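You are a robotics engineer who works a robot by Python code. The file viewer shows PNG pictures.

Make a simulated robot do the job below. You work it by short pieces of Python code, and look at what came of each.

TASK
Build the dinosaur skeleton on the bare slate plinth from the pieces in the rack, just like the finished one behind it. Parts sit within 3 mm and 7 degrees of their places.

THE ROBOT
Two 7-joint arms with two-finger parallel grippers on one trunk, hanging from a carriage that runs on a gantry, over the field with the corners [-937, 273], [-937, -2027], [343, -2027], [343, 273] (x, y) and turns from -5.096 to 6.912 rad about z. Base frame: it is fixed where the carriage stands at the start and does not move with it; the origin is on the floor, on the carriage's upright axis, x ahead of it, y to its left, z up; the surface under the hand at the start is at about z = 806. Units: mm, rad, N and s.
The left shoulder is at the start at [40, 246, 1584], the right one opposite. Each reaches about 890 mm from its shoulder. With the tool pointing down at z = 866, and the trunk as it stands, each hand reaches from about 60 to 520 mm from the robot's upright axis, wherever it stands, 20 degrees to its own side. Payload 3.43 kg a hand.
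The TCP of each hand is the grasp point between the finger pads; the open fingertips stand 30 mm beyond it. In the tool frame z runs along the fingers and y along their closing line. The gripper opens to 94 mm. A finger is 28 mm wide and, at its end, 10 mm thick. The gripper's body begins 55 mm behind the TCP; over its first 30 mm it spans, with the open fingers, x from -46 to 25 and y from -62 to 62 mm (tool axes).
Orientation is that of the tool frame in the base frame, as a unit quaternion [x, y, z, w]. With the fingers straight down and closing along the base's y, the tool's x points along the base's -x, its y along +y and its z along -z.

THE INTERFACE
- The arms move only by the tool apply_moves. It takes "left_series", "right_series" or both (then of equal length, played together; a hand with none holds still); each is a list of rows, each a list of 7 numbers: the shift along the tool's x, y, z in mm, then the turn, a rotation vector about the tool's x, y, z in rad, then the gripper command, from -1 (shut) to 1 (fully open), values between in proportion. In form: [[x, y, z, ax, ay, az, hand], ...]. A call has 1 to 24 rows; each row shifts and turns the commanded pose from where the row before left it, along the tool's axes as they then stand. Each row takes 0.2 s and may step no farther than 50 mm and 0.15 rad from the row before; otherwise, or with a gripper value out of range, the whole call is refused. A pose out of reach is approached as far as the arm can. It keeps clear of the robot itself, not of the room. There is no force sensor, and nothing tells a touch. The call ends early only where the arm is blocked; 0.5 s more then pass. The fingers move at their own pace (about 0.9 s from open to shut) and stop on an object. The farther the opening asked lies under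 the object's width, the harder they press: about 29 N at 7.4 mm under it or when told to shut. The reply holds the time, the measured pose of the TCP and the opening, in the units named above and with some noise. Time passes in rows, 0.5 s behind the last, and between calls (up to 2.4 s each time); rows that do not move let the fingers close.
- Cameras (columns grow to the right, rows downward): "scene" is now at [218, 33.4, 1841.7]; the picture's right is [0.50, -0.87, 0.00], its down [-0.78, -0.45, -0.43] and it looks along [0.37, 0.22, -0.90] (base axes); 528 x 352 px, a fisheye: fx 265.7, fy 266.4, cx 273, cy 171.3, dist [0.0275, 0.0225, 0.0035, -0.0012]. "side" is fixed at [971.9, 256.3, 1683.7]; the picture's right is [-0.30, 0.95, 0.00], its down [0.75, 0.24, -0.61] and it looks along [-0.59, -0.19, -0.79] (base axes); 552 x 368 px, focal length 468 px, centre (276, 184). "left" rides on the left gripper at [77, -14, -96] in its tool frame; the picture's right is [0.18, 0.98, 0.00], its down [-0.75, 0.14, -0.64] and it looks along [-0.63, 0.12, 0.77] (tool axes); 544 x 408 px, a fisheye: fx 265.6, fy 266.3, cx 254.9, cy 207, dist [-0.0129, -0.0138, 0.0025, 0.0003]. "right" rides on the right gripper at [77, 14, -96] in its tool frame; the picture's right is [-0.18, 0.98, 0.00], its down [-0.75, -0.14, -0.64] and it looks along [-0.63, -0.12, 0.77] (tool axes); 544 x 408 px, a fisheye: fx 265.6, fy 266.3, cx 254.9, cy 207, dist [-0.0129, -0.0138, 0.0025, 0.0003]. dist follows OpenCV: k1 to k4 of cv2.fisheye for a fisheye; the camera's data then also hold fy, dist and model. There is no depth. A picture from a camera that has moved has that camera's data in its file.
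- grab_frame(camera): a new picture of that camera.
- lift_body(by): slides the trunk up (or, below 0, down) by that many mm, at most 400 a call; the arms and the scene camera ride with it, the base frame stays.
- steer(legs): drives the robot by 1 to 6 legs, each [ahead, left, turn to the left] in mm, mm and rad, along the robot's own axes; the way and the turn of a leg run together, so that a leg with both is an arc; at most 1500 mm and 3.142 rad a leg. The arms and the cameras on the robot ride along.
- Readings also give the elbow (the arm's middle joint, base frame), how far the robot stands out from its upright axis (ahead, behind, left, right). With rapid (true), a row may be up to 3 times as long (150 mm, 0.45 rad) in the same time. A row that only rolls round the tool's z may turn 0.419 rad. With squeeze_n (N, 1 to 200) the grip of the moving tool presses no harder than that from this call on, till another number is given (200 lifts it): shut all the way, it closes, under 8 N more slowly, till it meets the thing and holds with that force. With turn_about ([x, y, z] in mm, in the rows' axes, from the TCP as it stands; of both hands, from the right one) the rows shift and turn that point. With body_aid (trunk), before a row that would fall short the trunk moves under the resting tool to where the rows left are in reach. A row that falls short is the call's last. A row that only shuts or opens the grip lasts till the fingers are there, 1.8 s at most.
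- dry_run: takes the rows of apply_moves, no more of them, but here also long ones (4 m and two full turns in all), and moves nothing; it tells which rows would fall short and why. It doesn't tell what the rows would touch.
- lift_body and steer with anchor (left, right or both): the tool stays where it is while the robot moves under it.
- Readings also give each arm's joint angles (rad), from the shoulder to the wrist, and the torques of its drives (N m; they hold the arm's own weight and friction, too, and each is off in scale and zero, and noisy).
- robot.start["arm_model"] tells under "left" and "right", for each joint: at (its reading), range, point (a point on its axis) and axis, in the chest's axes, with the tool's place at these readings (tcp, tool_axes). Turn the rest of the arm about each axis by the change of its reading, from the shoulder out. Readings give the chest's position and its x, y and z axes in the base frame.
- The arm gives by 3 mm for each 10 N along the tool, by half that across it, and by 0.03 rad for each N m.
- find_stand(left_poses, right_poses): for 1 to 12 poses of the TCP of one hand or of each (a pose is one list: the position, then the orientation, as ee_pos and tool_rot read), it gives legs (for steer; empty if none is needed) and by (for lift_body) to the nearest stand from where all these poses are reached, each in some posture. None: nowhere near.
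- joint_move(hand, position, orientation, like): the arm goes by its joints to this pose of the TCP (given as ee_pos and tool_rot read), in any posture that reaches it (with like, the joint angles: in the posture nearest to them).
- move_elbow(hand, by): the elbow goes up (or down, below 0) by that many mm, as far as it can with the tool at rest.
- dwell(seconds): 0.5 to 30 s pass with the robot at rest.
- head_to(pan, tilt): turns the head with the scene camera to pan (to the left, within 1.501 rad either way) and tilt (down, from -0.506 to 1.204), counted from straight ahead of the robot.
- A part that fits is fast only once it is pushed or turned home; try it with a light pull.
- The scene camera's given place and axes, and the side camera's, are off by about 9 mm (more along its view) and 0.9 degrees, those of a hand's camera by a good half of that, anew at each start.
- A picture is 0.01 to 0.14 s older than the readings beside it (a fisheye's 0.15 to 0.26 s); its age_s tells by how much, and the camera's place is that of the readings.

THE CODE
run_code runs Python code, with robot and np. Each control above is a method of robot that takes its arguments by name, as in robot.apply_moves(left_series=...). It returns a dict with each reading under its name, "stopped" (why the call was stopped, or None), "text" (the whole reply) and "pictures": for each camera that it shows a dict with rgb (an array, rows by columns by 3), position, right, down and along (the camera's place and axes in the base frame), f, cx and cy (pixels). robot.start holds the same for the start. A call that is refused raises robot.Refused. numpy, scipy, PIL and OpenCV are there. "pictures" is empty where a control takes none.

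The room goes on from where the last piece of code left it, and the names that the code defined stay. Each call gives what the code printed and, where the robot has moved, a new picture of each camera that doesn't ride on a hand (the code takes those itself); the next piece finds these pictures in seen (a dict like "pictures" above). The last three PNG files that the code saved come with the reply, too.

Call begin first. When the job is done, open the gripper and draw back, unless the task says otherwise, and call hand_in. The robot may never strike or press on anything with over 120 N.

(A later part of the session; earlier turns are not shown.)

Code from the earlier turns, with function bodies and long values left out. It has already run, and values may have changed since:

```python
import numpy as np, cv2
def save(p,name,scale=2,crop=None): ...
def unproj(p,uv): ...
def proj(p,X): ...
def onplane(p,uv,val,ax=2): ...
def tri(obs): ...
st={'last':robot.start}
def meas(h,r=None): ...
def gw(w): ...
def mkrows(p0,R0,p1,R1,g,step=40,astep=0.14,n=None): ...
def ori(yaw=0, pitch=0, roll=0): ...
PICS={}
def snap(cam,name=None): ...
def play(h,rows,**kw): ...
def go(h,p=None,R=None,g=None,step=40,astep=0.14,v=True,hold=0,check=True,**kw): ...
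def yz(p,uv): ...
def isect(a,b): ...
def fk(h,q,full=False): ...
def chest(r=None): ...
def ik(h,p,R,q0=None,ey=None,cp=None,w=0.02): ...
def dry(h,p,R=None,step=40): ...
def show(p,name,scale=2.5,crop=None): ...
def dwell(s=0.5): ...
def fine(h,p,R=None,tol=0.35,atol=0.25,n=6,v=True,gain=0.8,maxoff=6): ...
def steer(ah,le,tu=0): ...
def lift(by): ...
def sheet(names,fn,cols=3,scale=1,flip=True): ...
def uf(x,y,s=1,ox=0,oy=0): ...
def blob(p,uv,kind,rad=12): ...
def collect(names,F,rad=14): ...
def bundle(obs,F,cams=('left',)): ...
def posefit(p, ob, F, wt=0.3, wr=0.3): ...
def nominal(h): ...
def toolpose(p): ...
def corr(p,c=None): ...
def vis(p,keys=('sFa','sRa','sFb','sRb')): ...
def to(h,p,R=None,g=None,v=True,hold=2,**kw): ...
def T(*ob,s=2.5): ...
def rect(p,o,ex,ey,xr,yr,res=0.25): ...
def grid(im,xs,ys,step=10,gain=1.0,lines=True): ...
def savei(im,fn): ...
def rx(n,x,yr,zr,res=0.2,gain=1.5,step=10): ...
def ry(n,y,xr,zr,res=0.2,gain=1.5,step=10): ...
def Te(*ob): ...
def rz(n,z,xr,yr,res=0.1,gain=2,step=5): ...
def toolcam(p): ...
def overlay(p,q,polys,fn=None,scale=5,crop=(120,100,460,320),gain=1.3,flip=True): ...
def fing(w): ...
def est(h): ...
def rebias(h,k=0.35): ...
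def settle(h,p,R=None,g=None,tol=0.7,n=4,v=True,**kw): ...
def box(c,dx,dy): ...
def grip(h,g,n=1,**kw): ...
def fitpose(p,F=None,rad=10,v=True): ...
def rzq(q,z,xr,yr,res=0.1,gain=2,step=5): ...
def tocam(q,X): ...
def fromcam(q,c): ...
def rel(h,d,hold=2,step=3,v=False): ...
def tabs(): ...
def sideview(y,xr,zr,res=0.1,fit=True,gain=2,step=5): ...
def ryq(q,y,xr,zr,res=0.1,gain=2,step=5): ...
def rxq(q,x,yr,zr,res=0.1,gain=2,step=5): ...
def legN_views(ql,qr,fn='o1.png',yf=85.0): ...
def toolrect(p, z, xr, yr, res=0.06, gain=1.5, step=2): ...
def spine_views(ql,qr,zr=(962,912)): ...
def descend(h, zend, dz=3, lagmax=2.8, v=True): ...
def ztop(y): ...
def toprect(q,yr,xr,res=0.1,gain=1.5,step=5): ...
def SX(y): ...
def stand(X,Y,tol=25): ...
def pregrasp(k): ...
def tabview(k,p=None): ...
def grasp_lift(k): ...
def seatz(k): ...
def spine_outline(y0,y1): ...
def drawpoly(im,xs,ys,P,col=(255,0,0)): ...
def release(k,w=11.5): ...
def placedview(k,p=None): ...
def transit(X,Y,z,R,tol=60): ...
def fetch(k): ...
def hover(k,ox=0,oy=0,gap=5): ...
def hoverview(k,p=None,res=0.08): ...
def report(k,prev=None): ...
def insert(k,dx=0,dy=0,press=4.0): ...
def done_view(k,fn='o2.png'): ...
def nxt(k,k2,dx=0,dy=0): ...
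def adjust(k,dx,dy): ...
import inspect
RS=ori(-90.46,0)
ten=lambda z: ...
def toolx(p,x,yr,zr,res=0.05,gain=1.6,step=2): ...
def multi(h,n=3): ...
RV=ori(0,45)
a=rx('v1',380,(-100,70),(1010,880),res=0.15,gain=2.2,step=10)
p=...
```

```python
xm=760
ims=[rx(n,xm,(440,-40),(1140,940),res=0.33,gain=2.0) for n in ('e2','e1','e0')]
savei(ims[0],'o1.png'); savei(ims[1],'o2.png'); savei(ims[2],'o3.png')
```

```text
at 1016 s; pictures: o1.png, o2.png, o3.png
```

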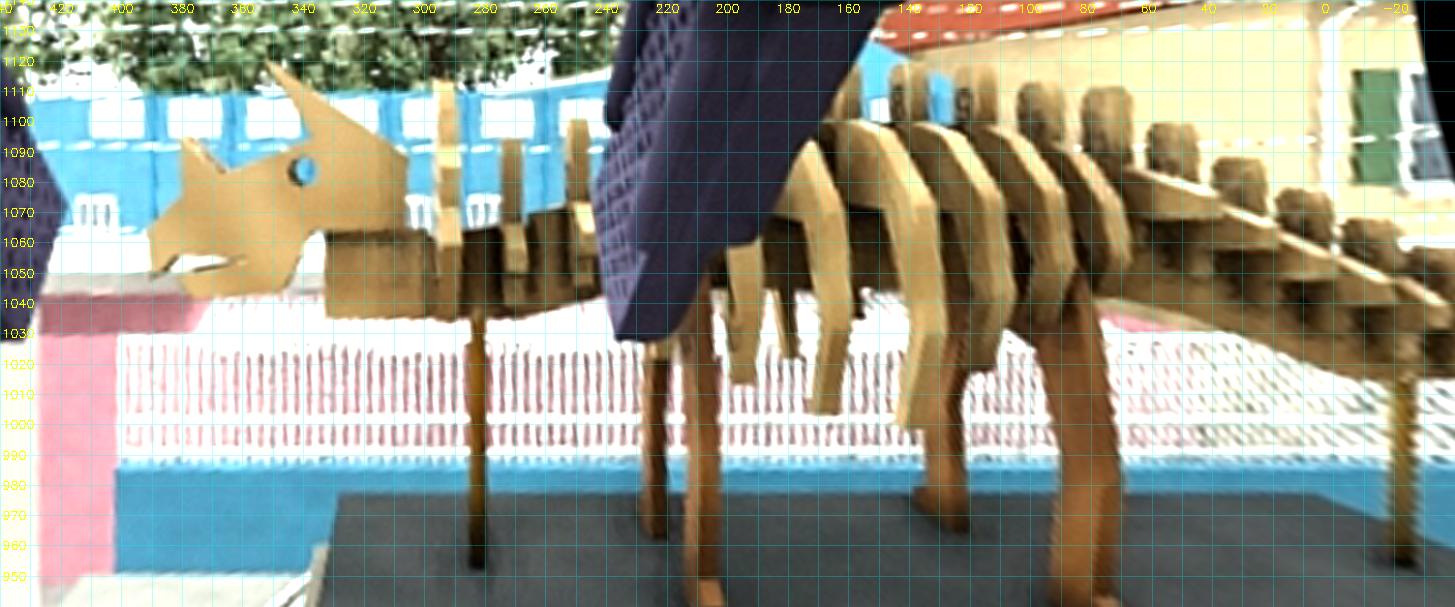

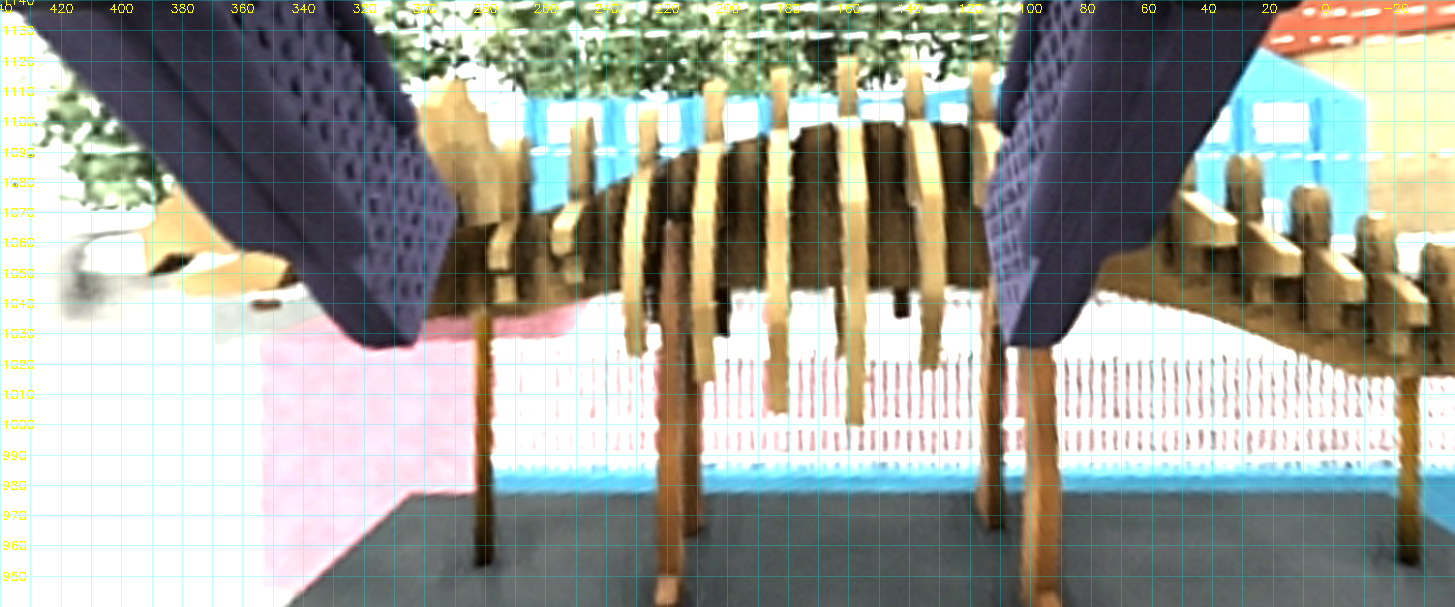

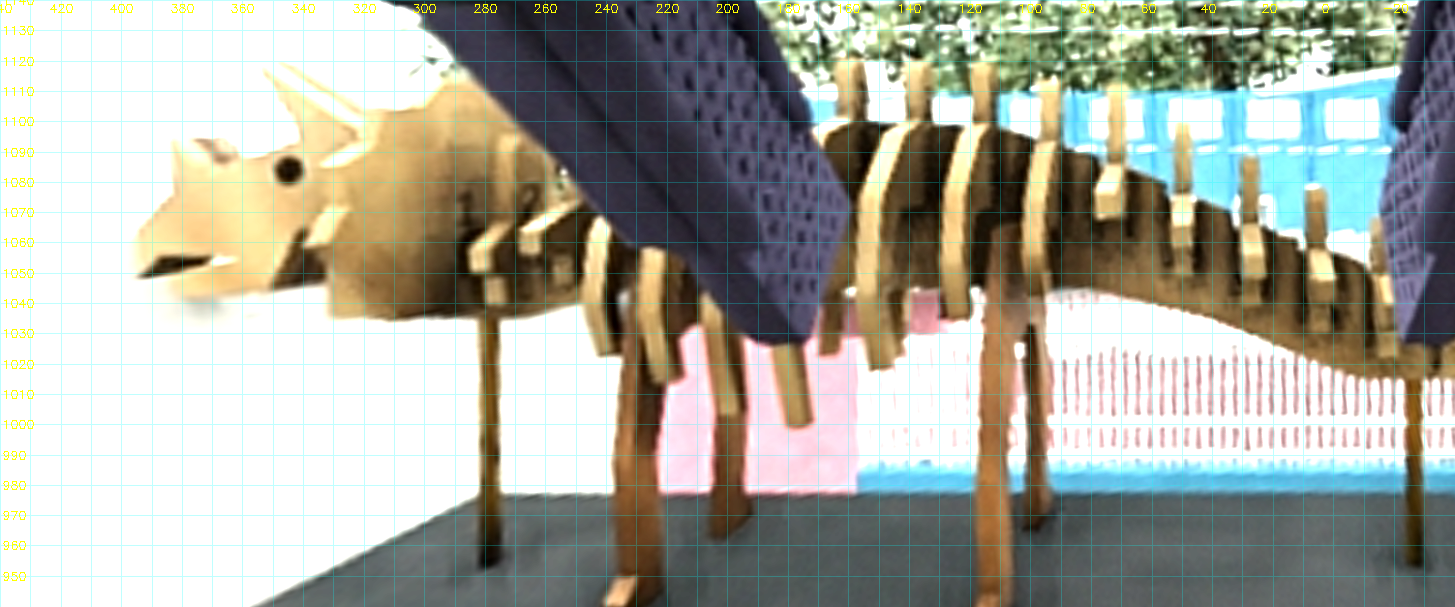

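```python
to('left',[230,210,1070],ori(0,20),g=1,step=25)
dwell(3)
a=robot.start['pictures']['side']['rgb']; b=snap('side')['rgb']
savei(np.vstack([cv2.resize(x,None,fx=2,fy=2,interpolation=cv2.INTER_CUBIC)[150:] for x in (a,b)]),'o1.png')
p=snap('left','fin'); show(p,'o2.png',2.5)
print(st['last']['left_ee_pos'],st['last']['left_width'],st['last']['right_ee_pos'],st['last']['right_width'])
```

```text
left at [ 229.9  208.7 1068.1] err [-0.1 -1.3 -1.9] rot err deg [ 0.06 -0.04 -0.34] w 93.8 t 1017.7
[229.8, 208.8, 1068.1] 93.8 [99.1, -225.6, 1073.4] 93.8
at 1021 s; pictures: scene, side, o1.png, o2.png
```

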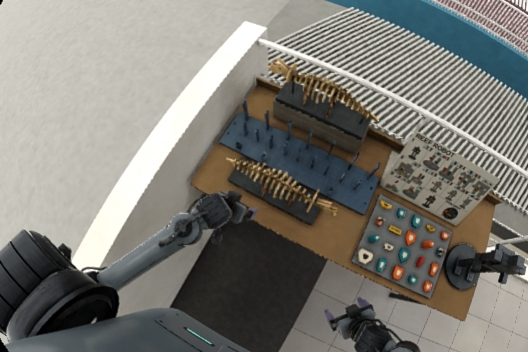

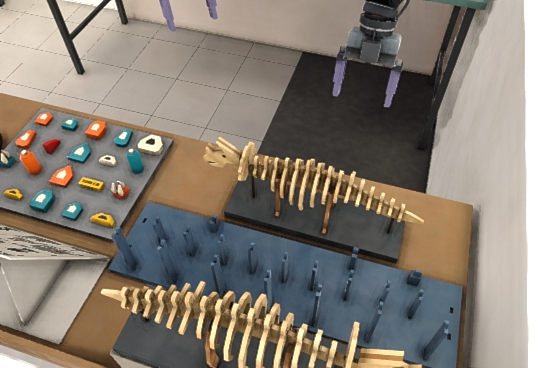

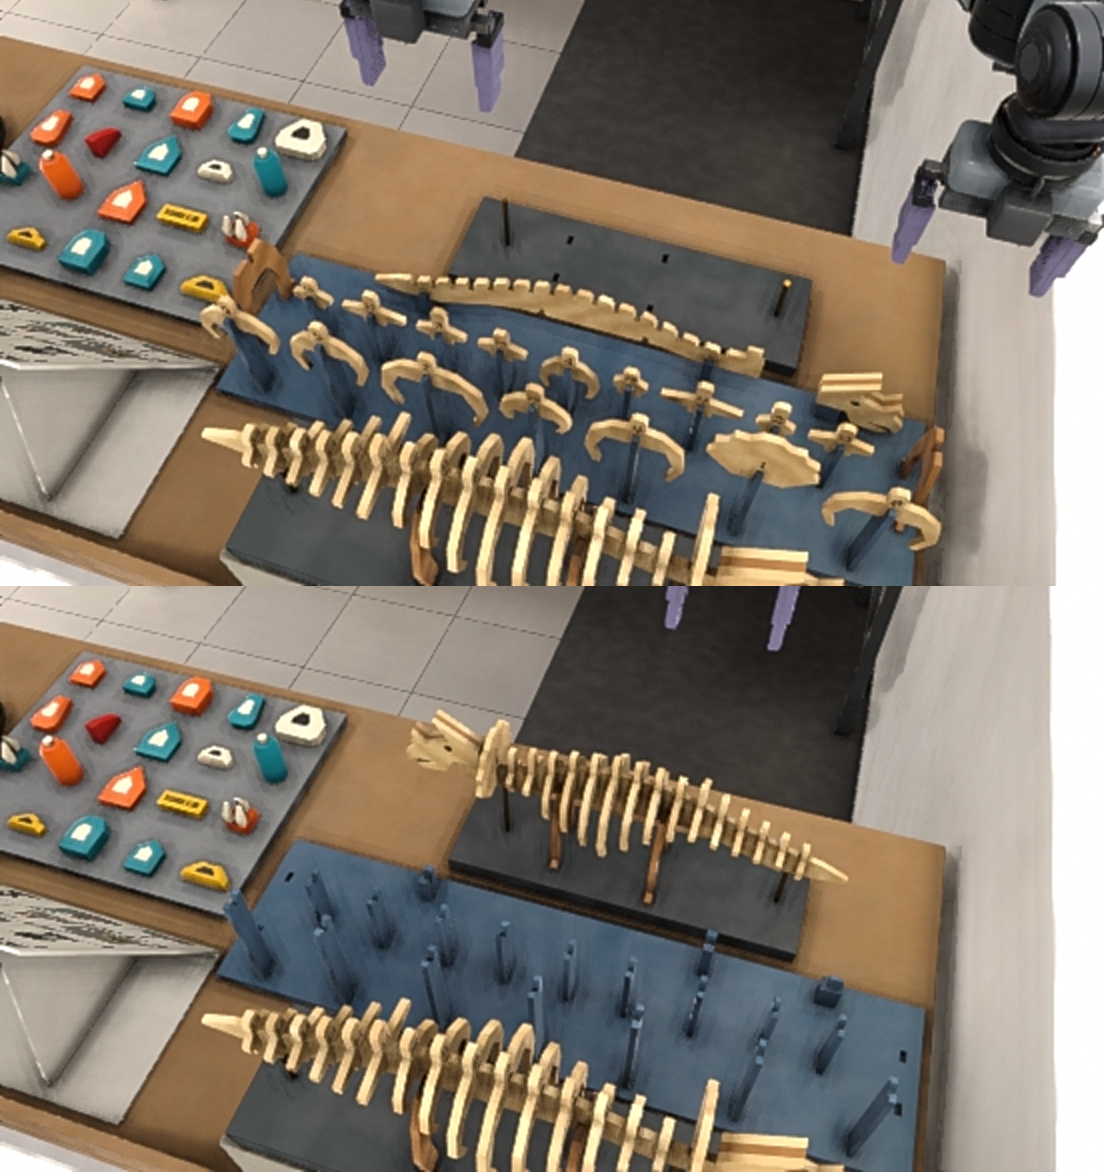

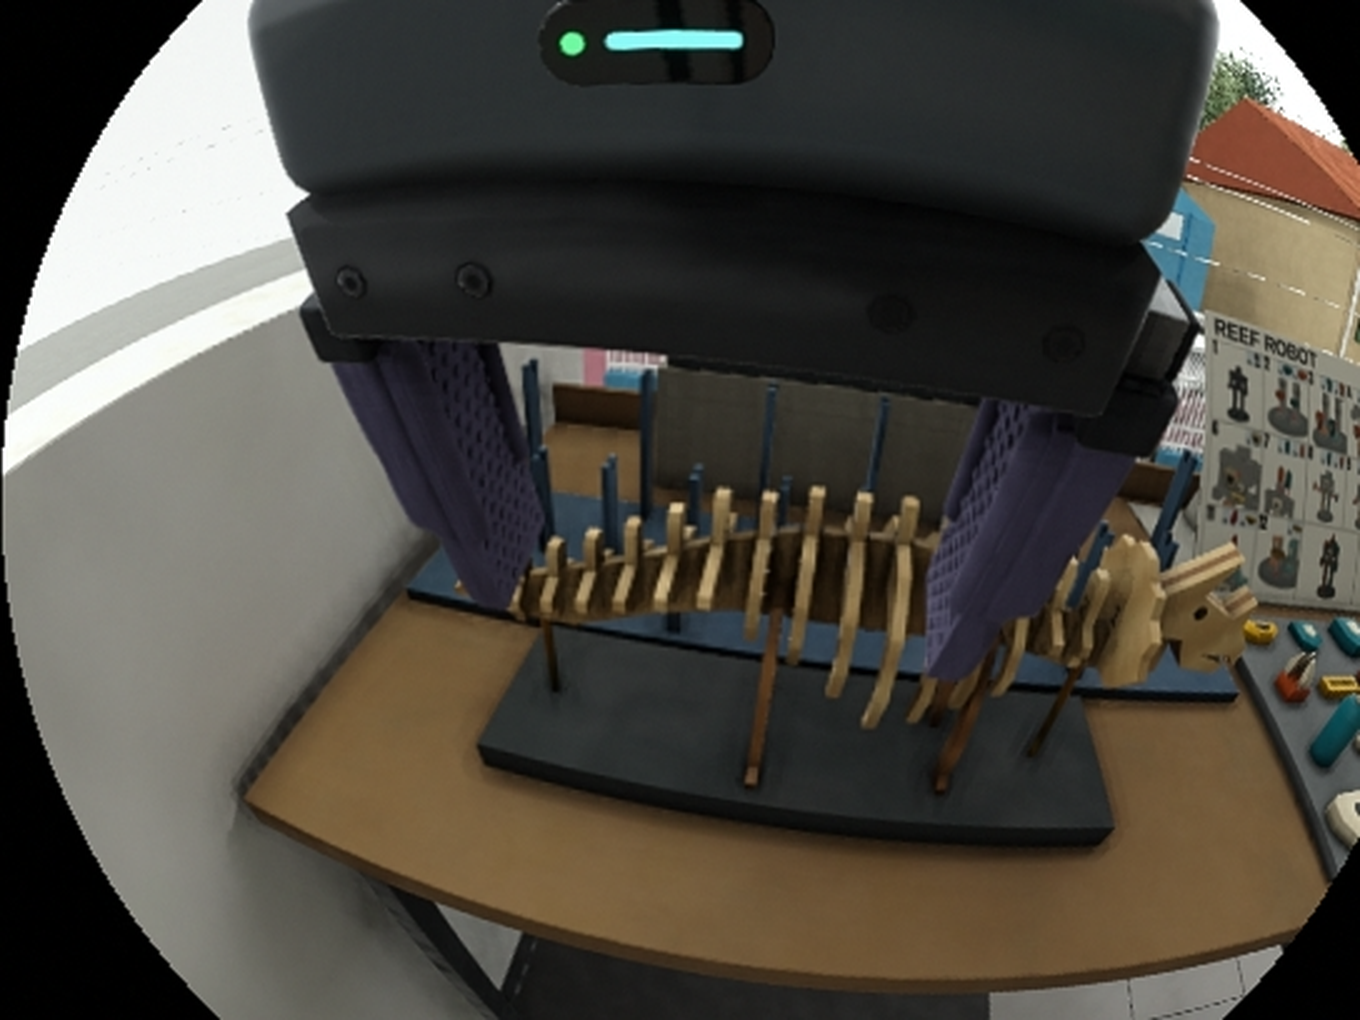

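Request:
hand_in()

```text
Handed in.
```

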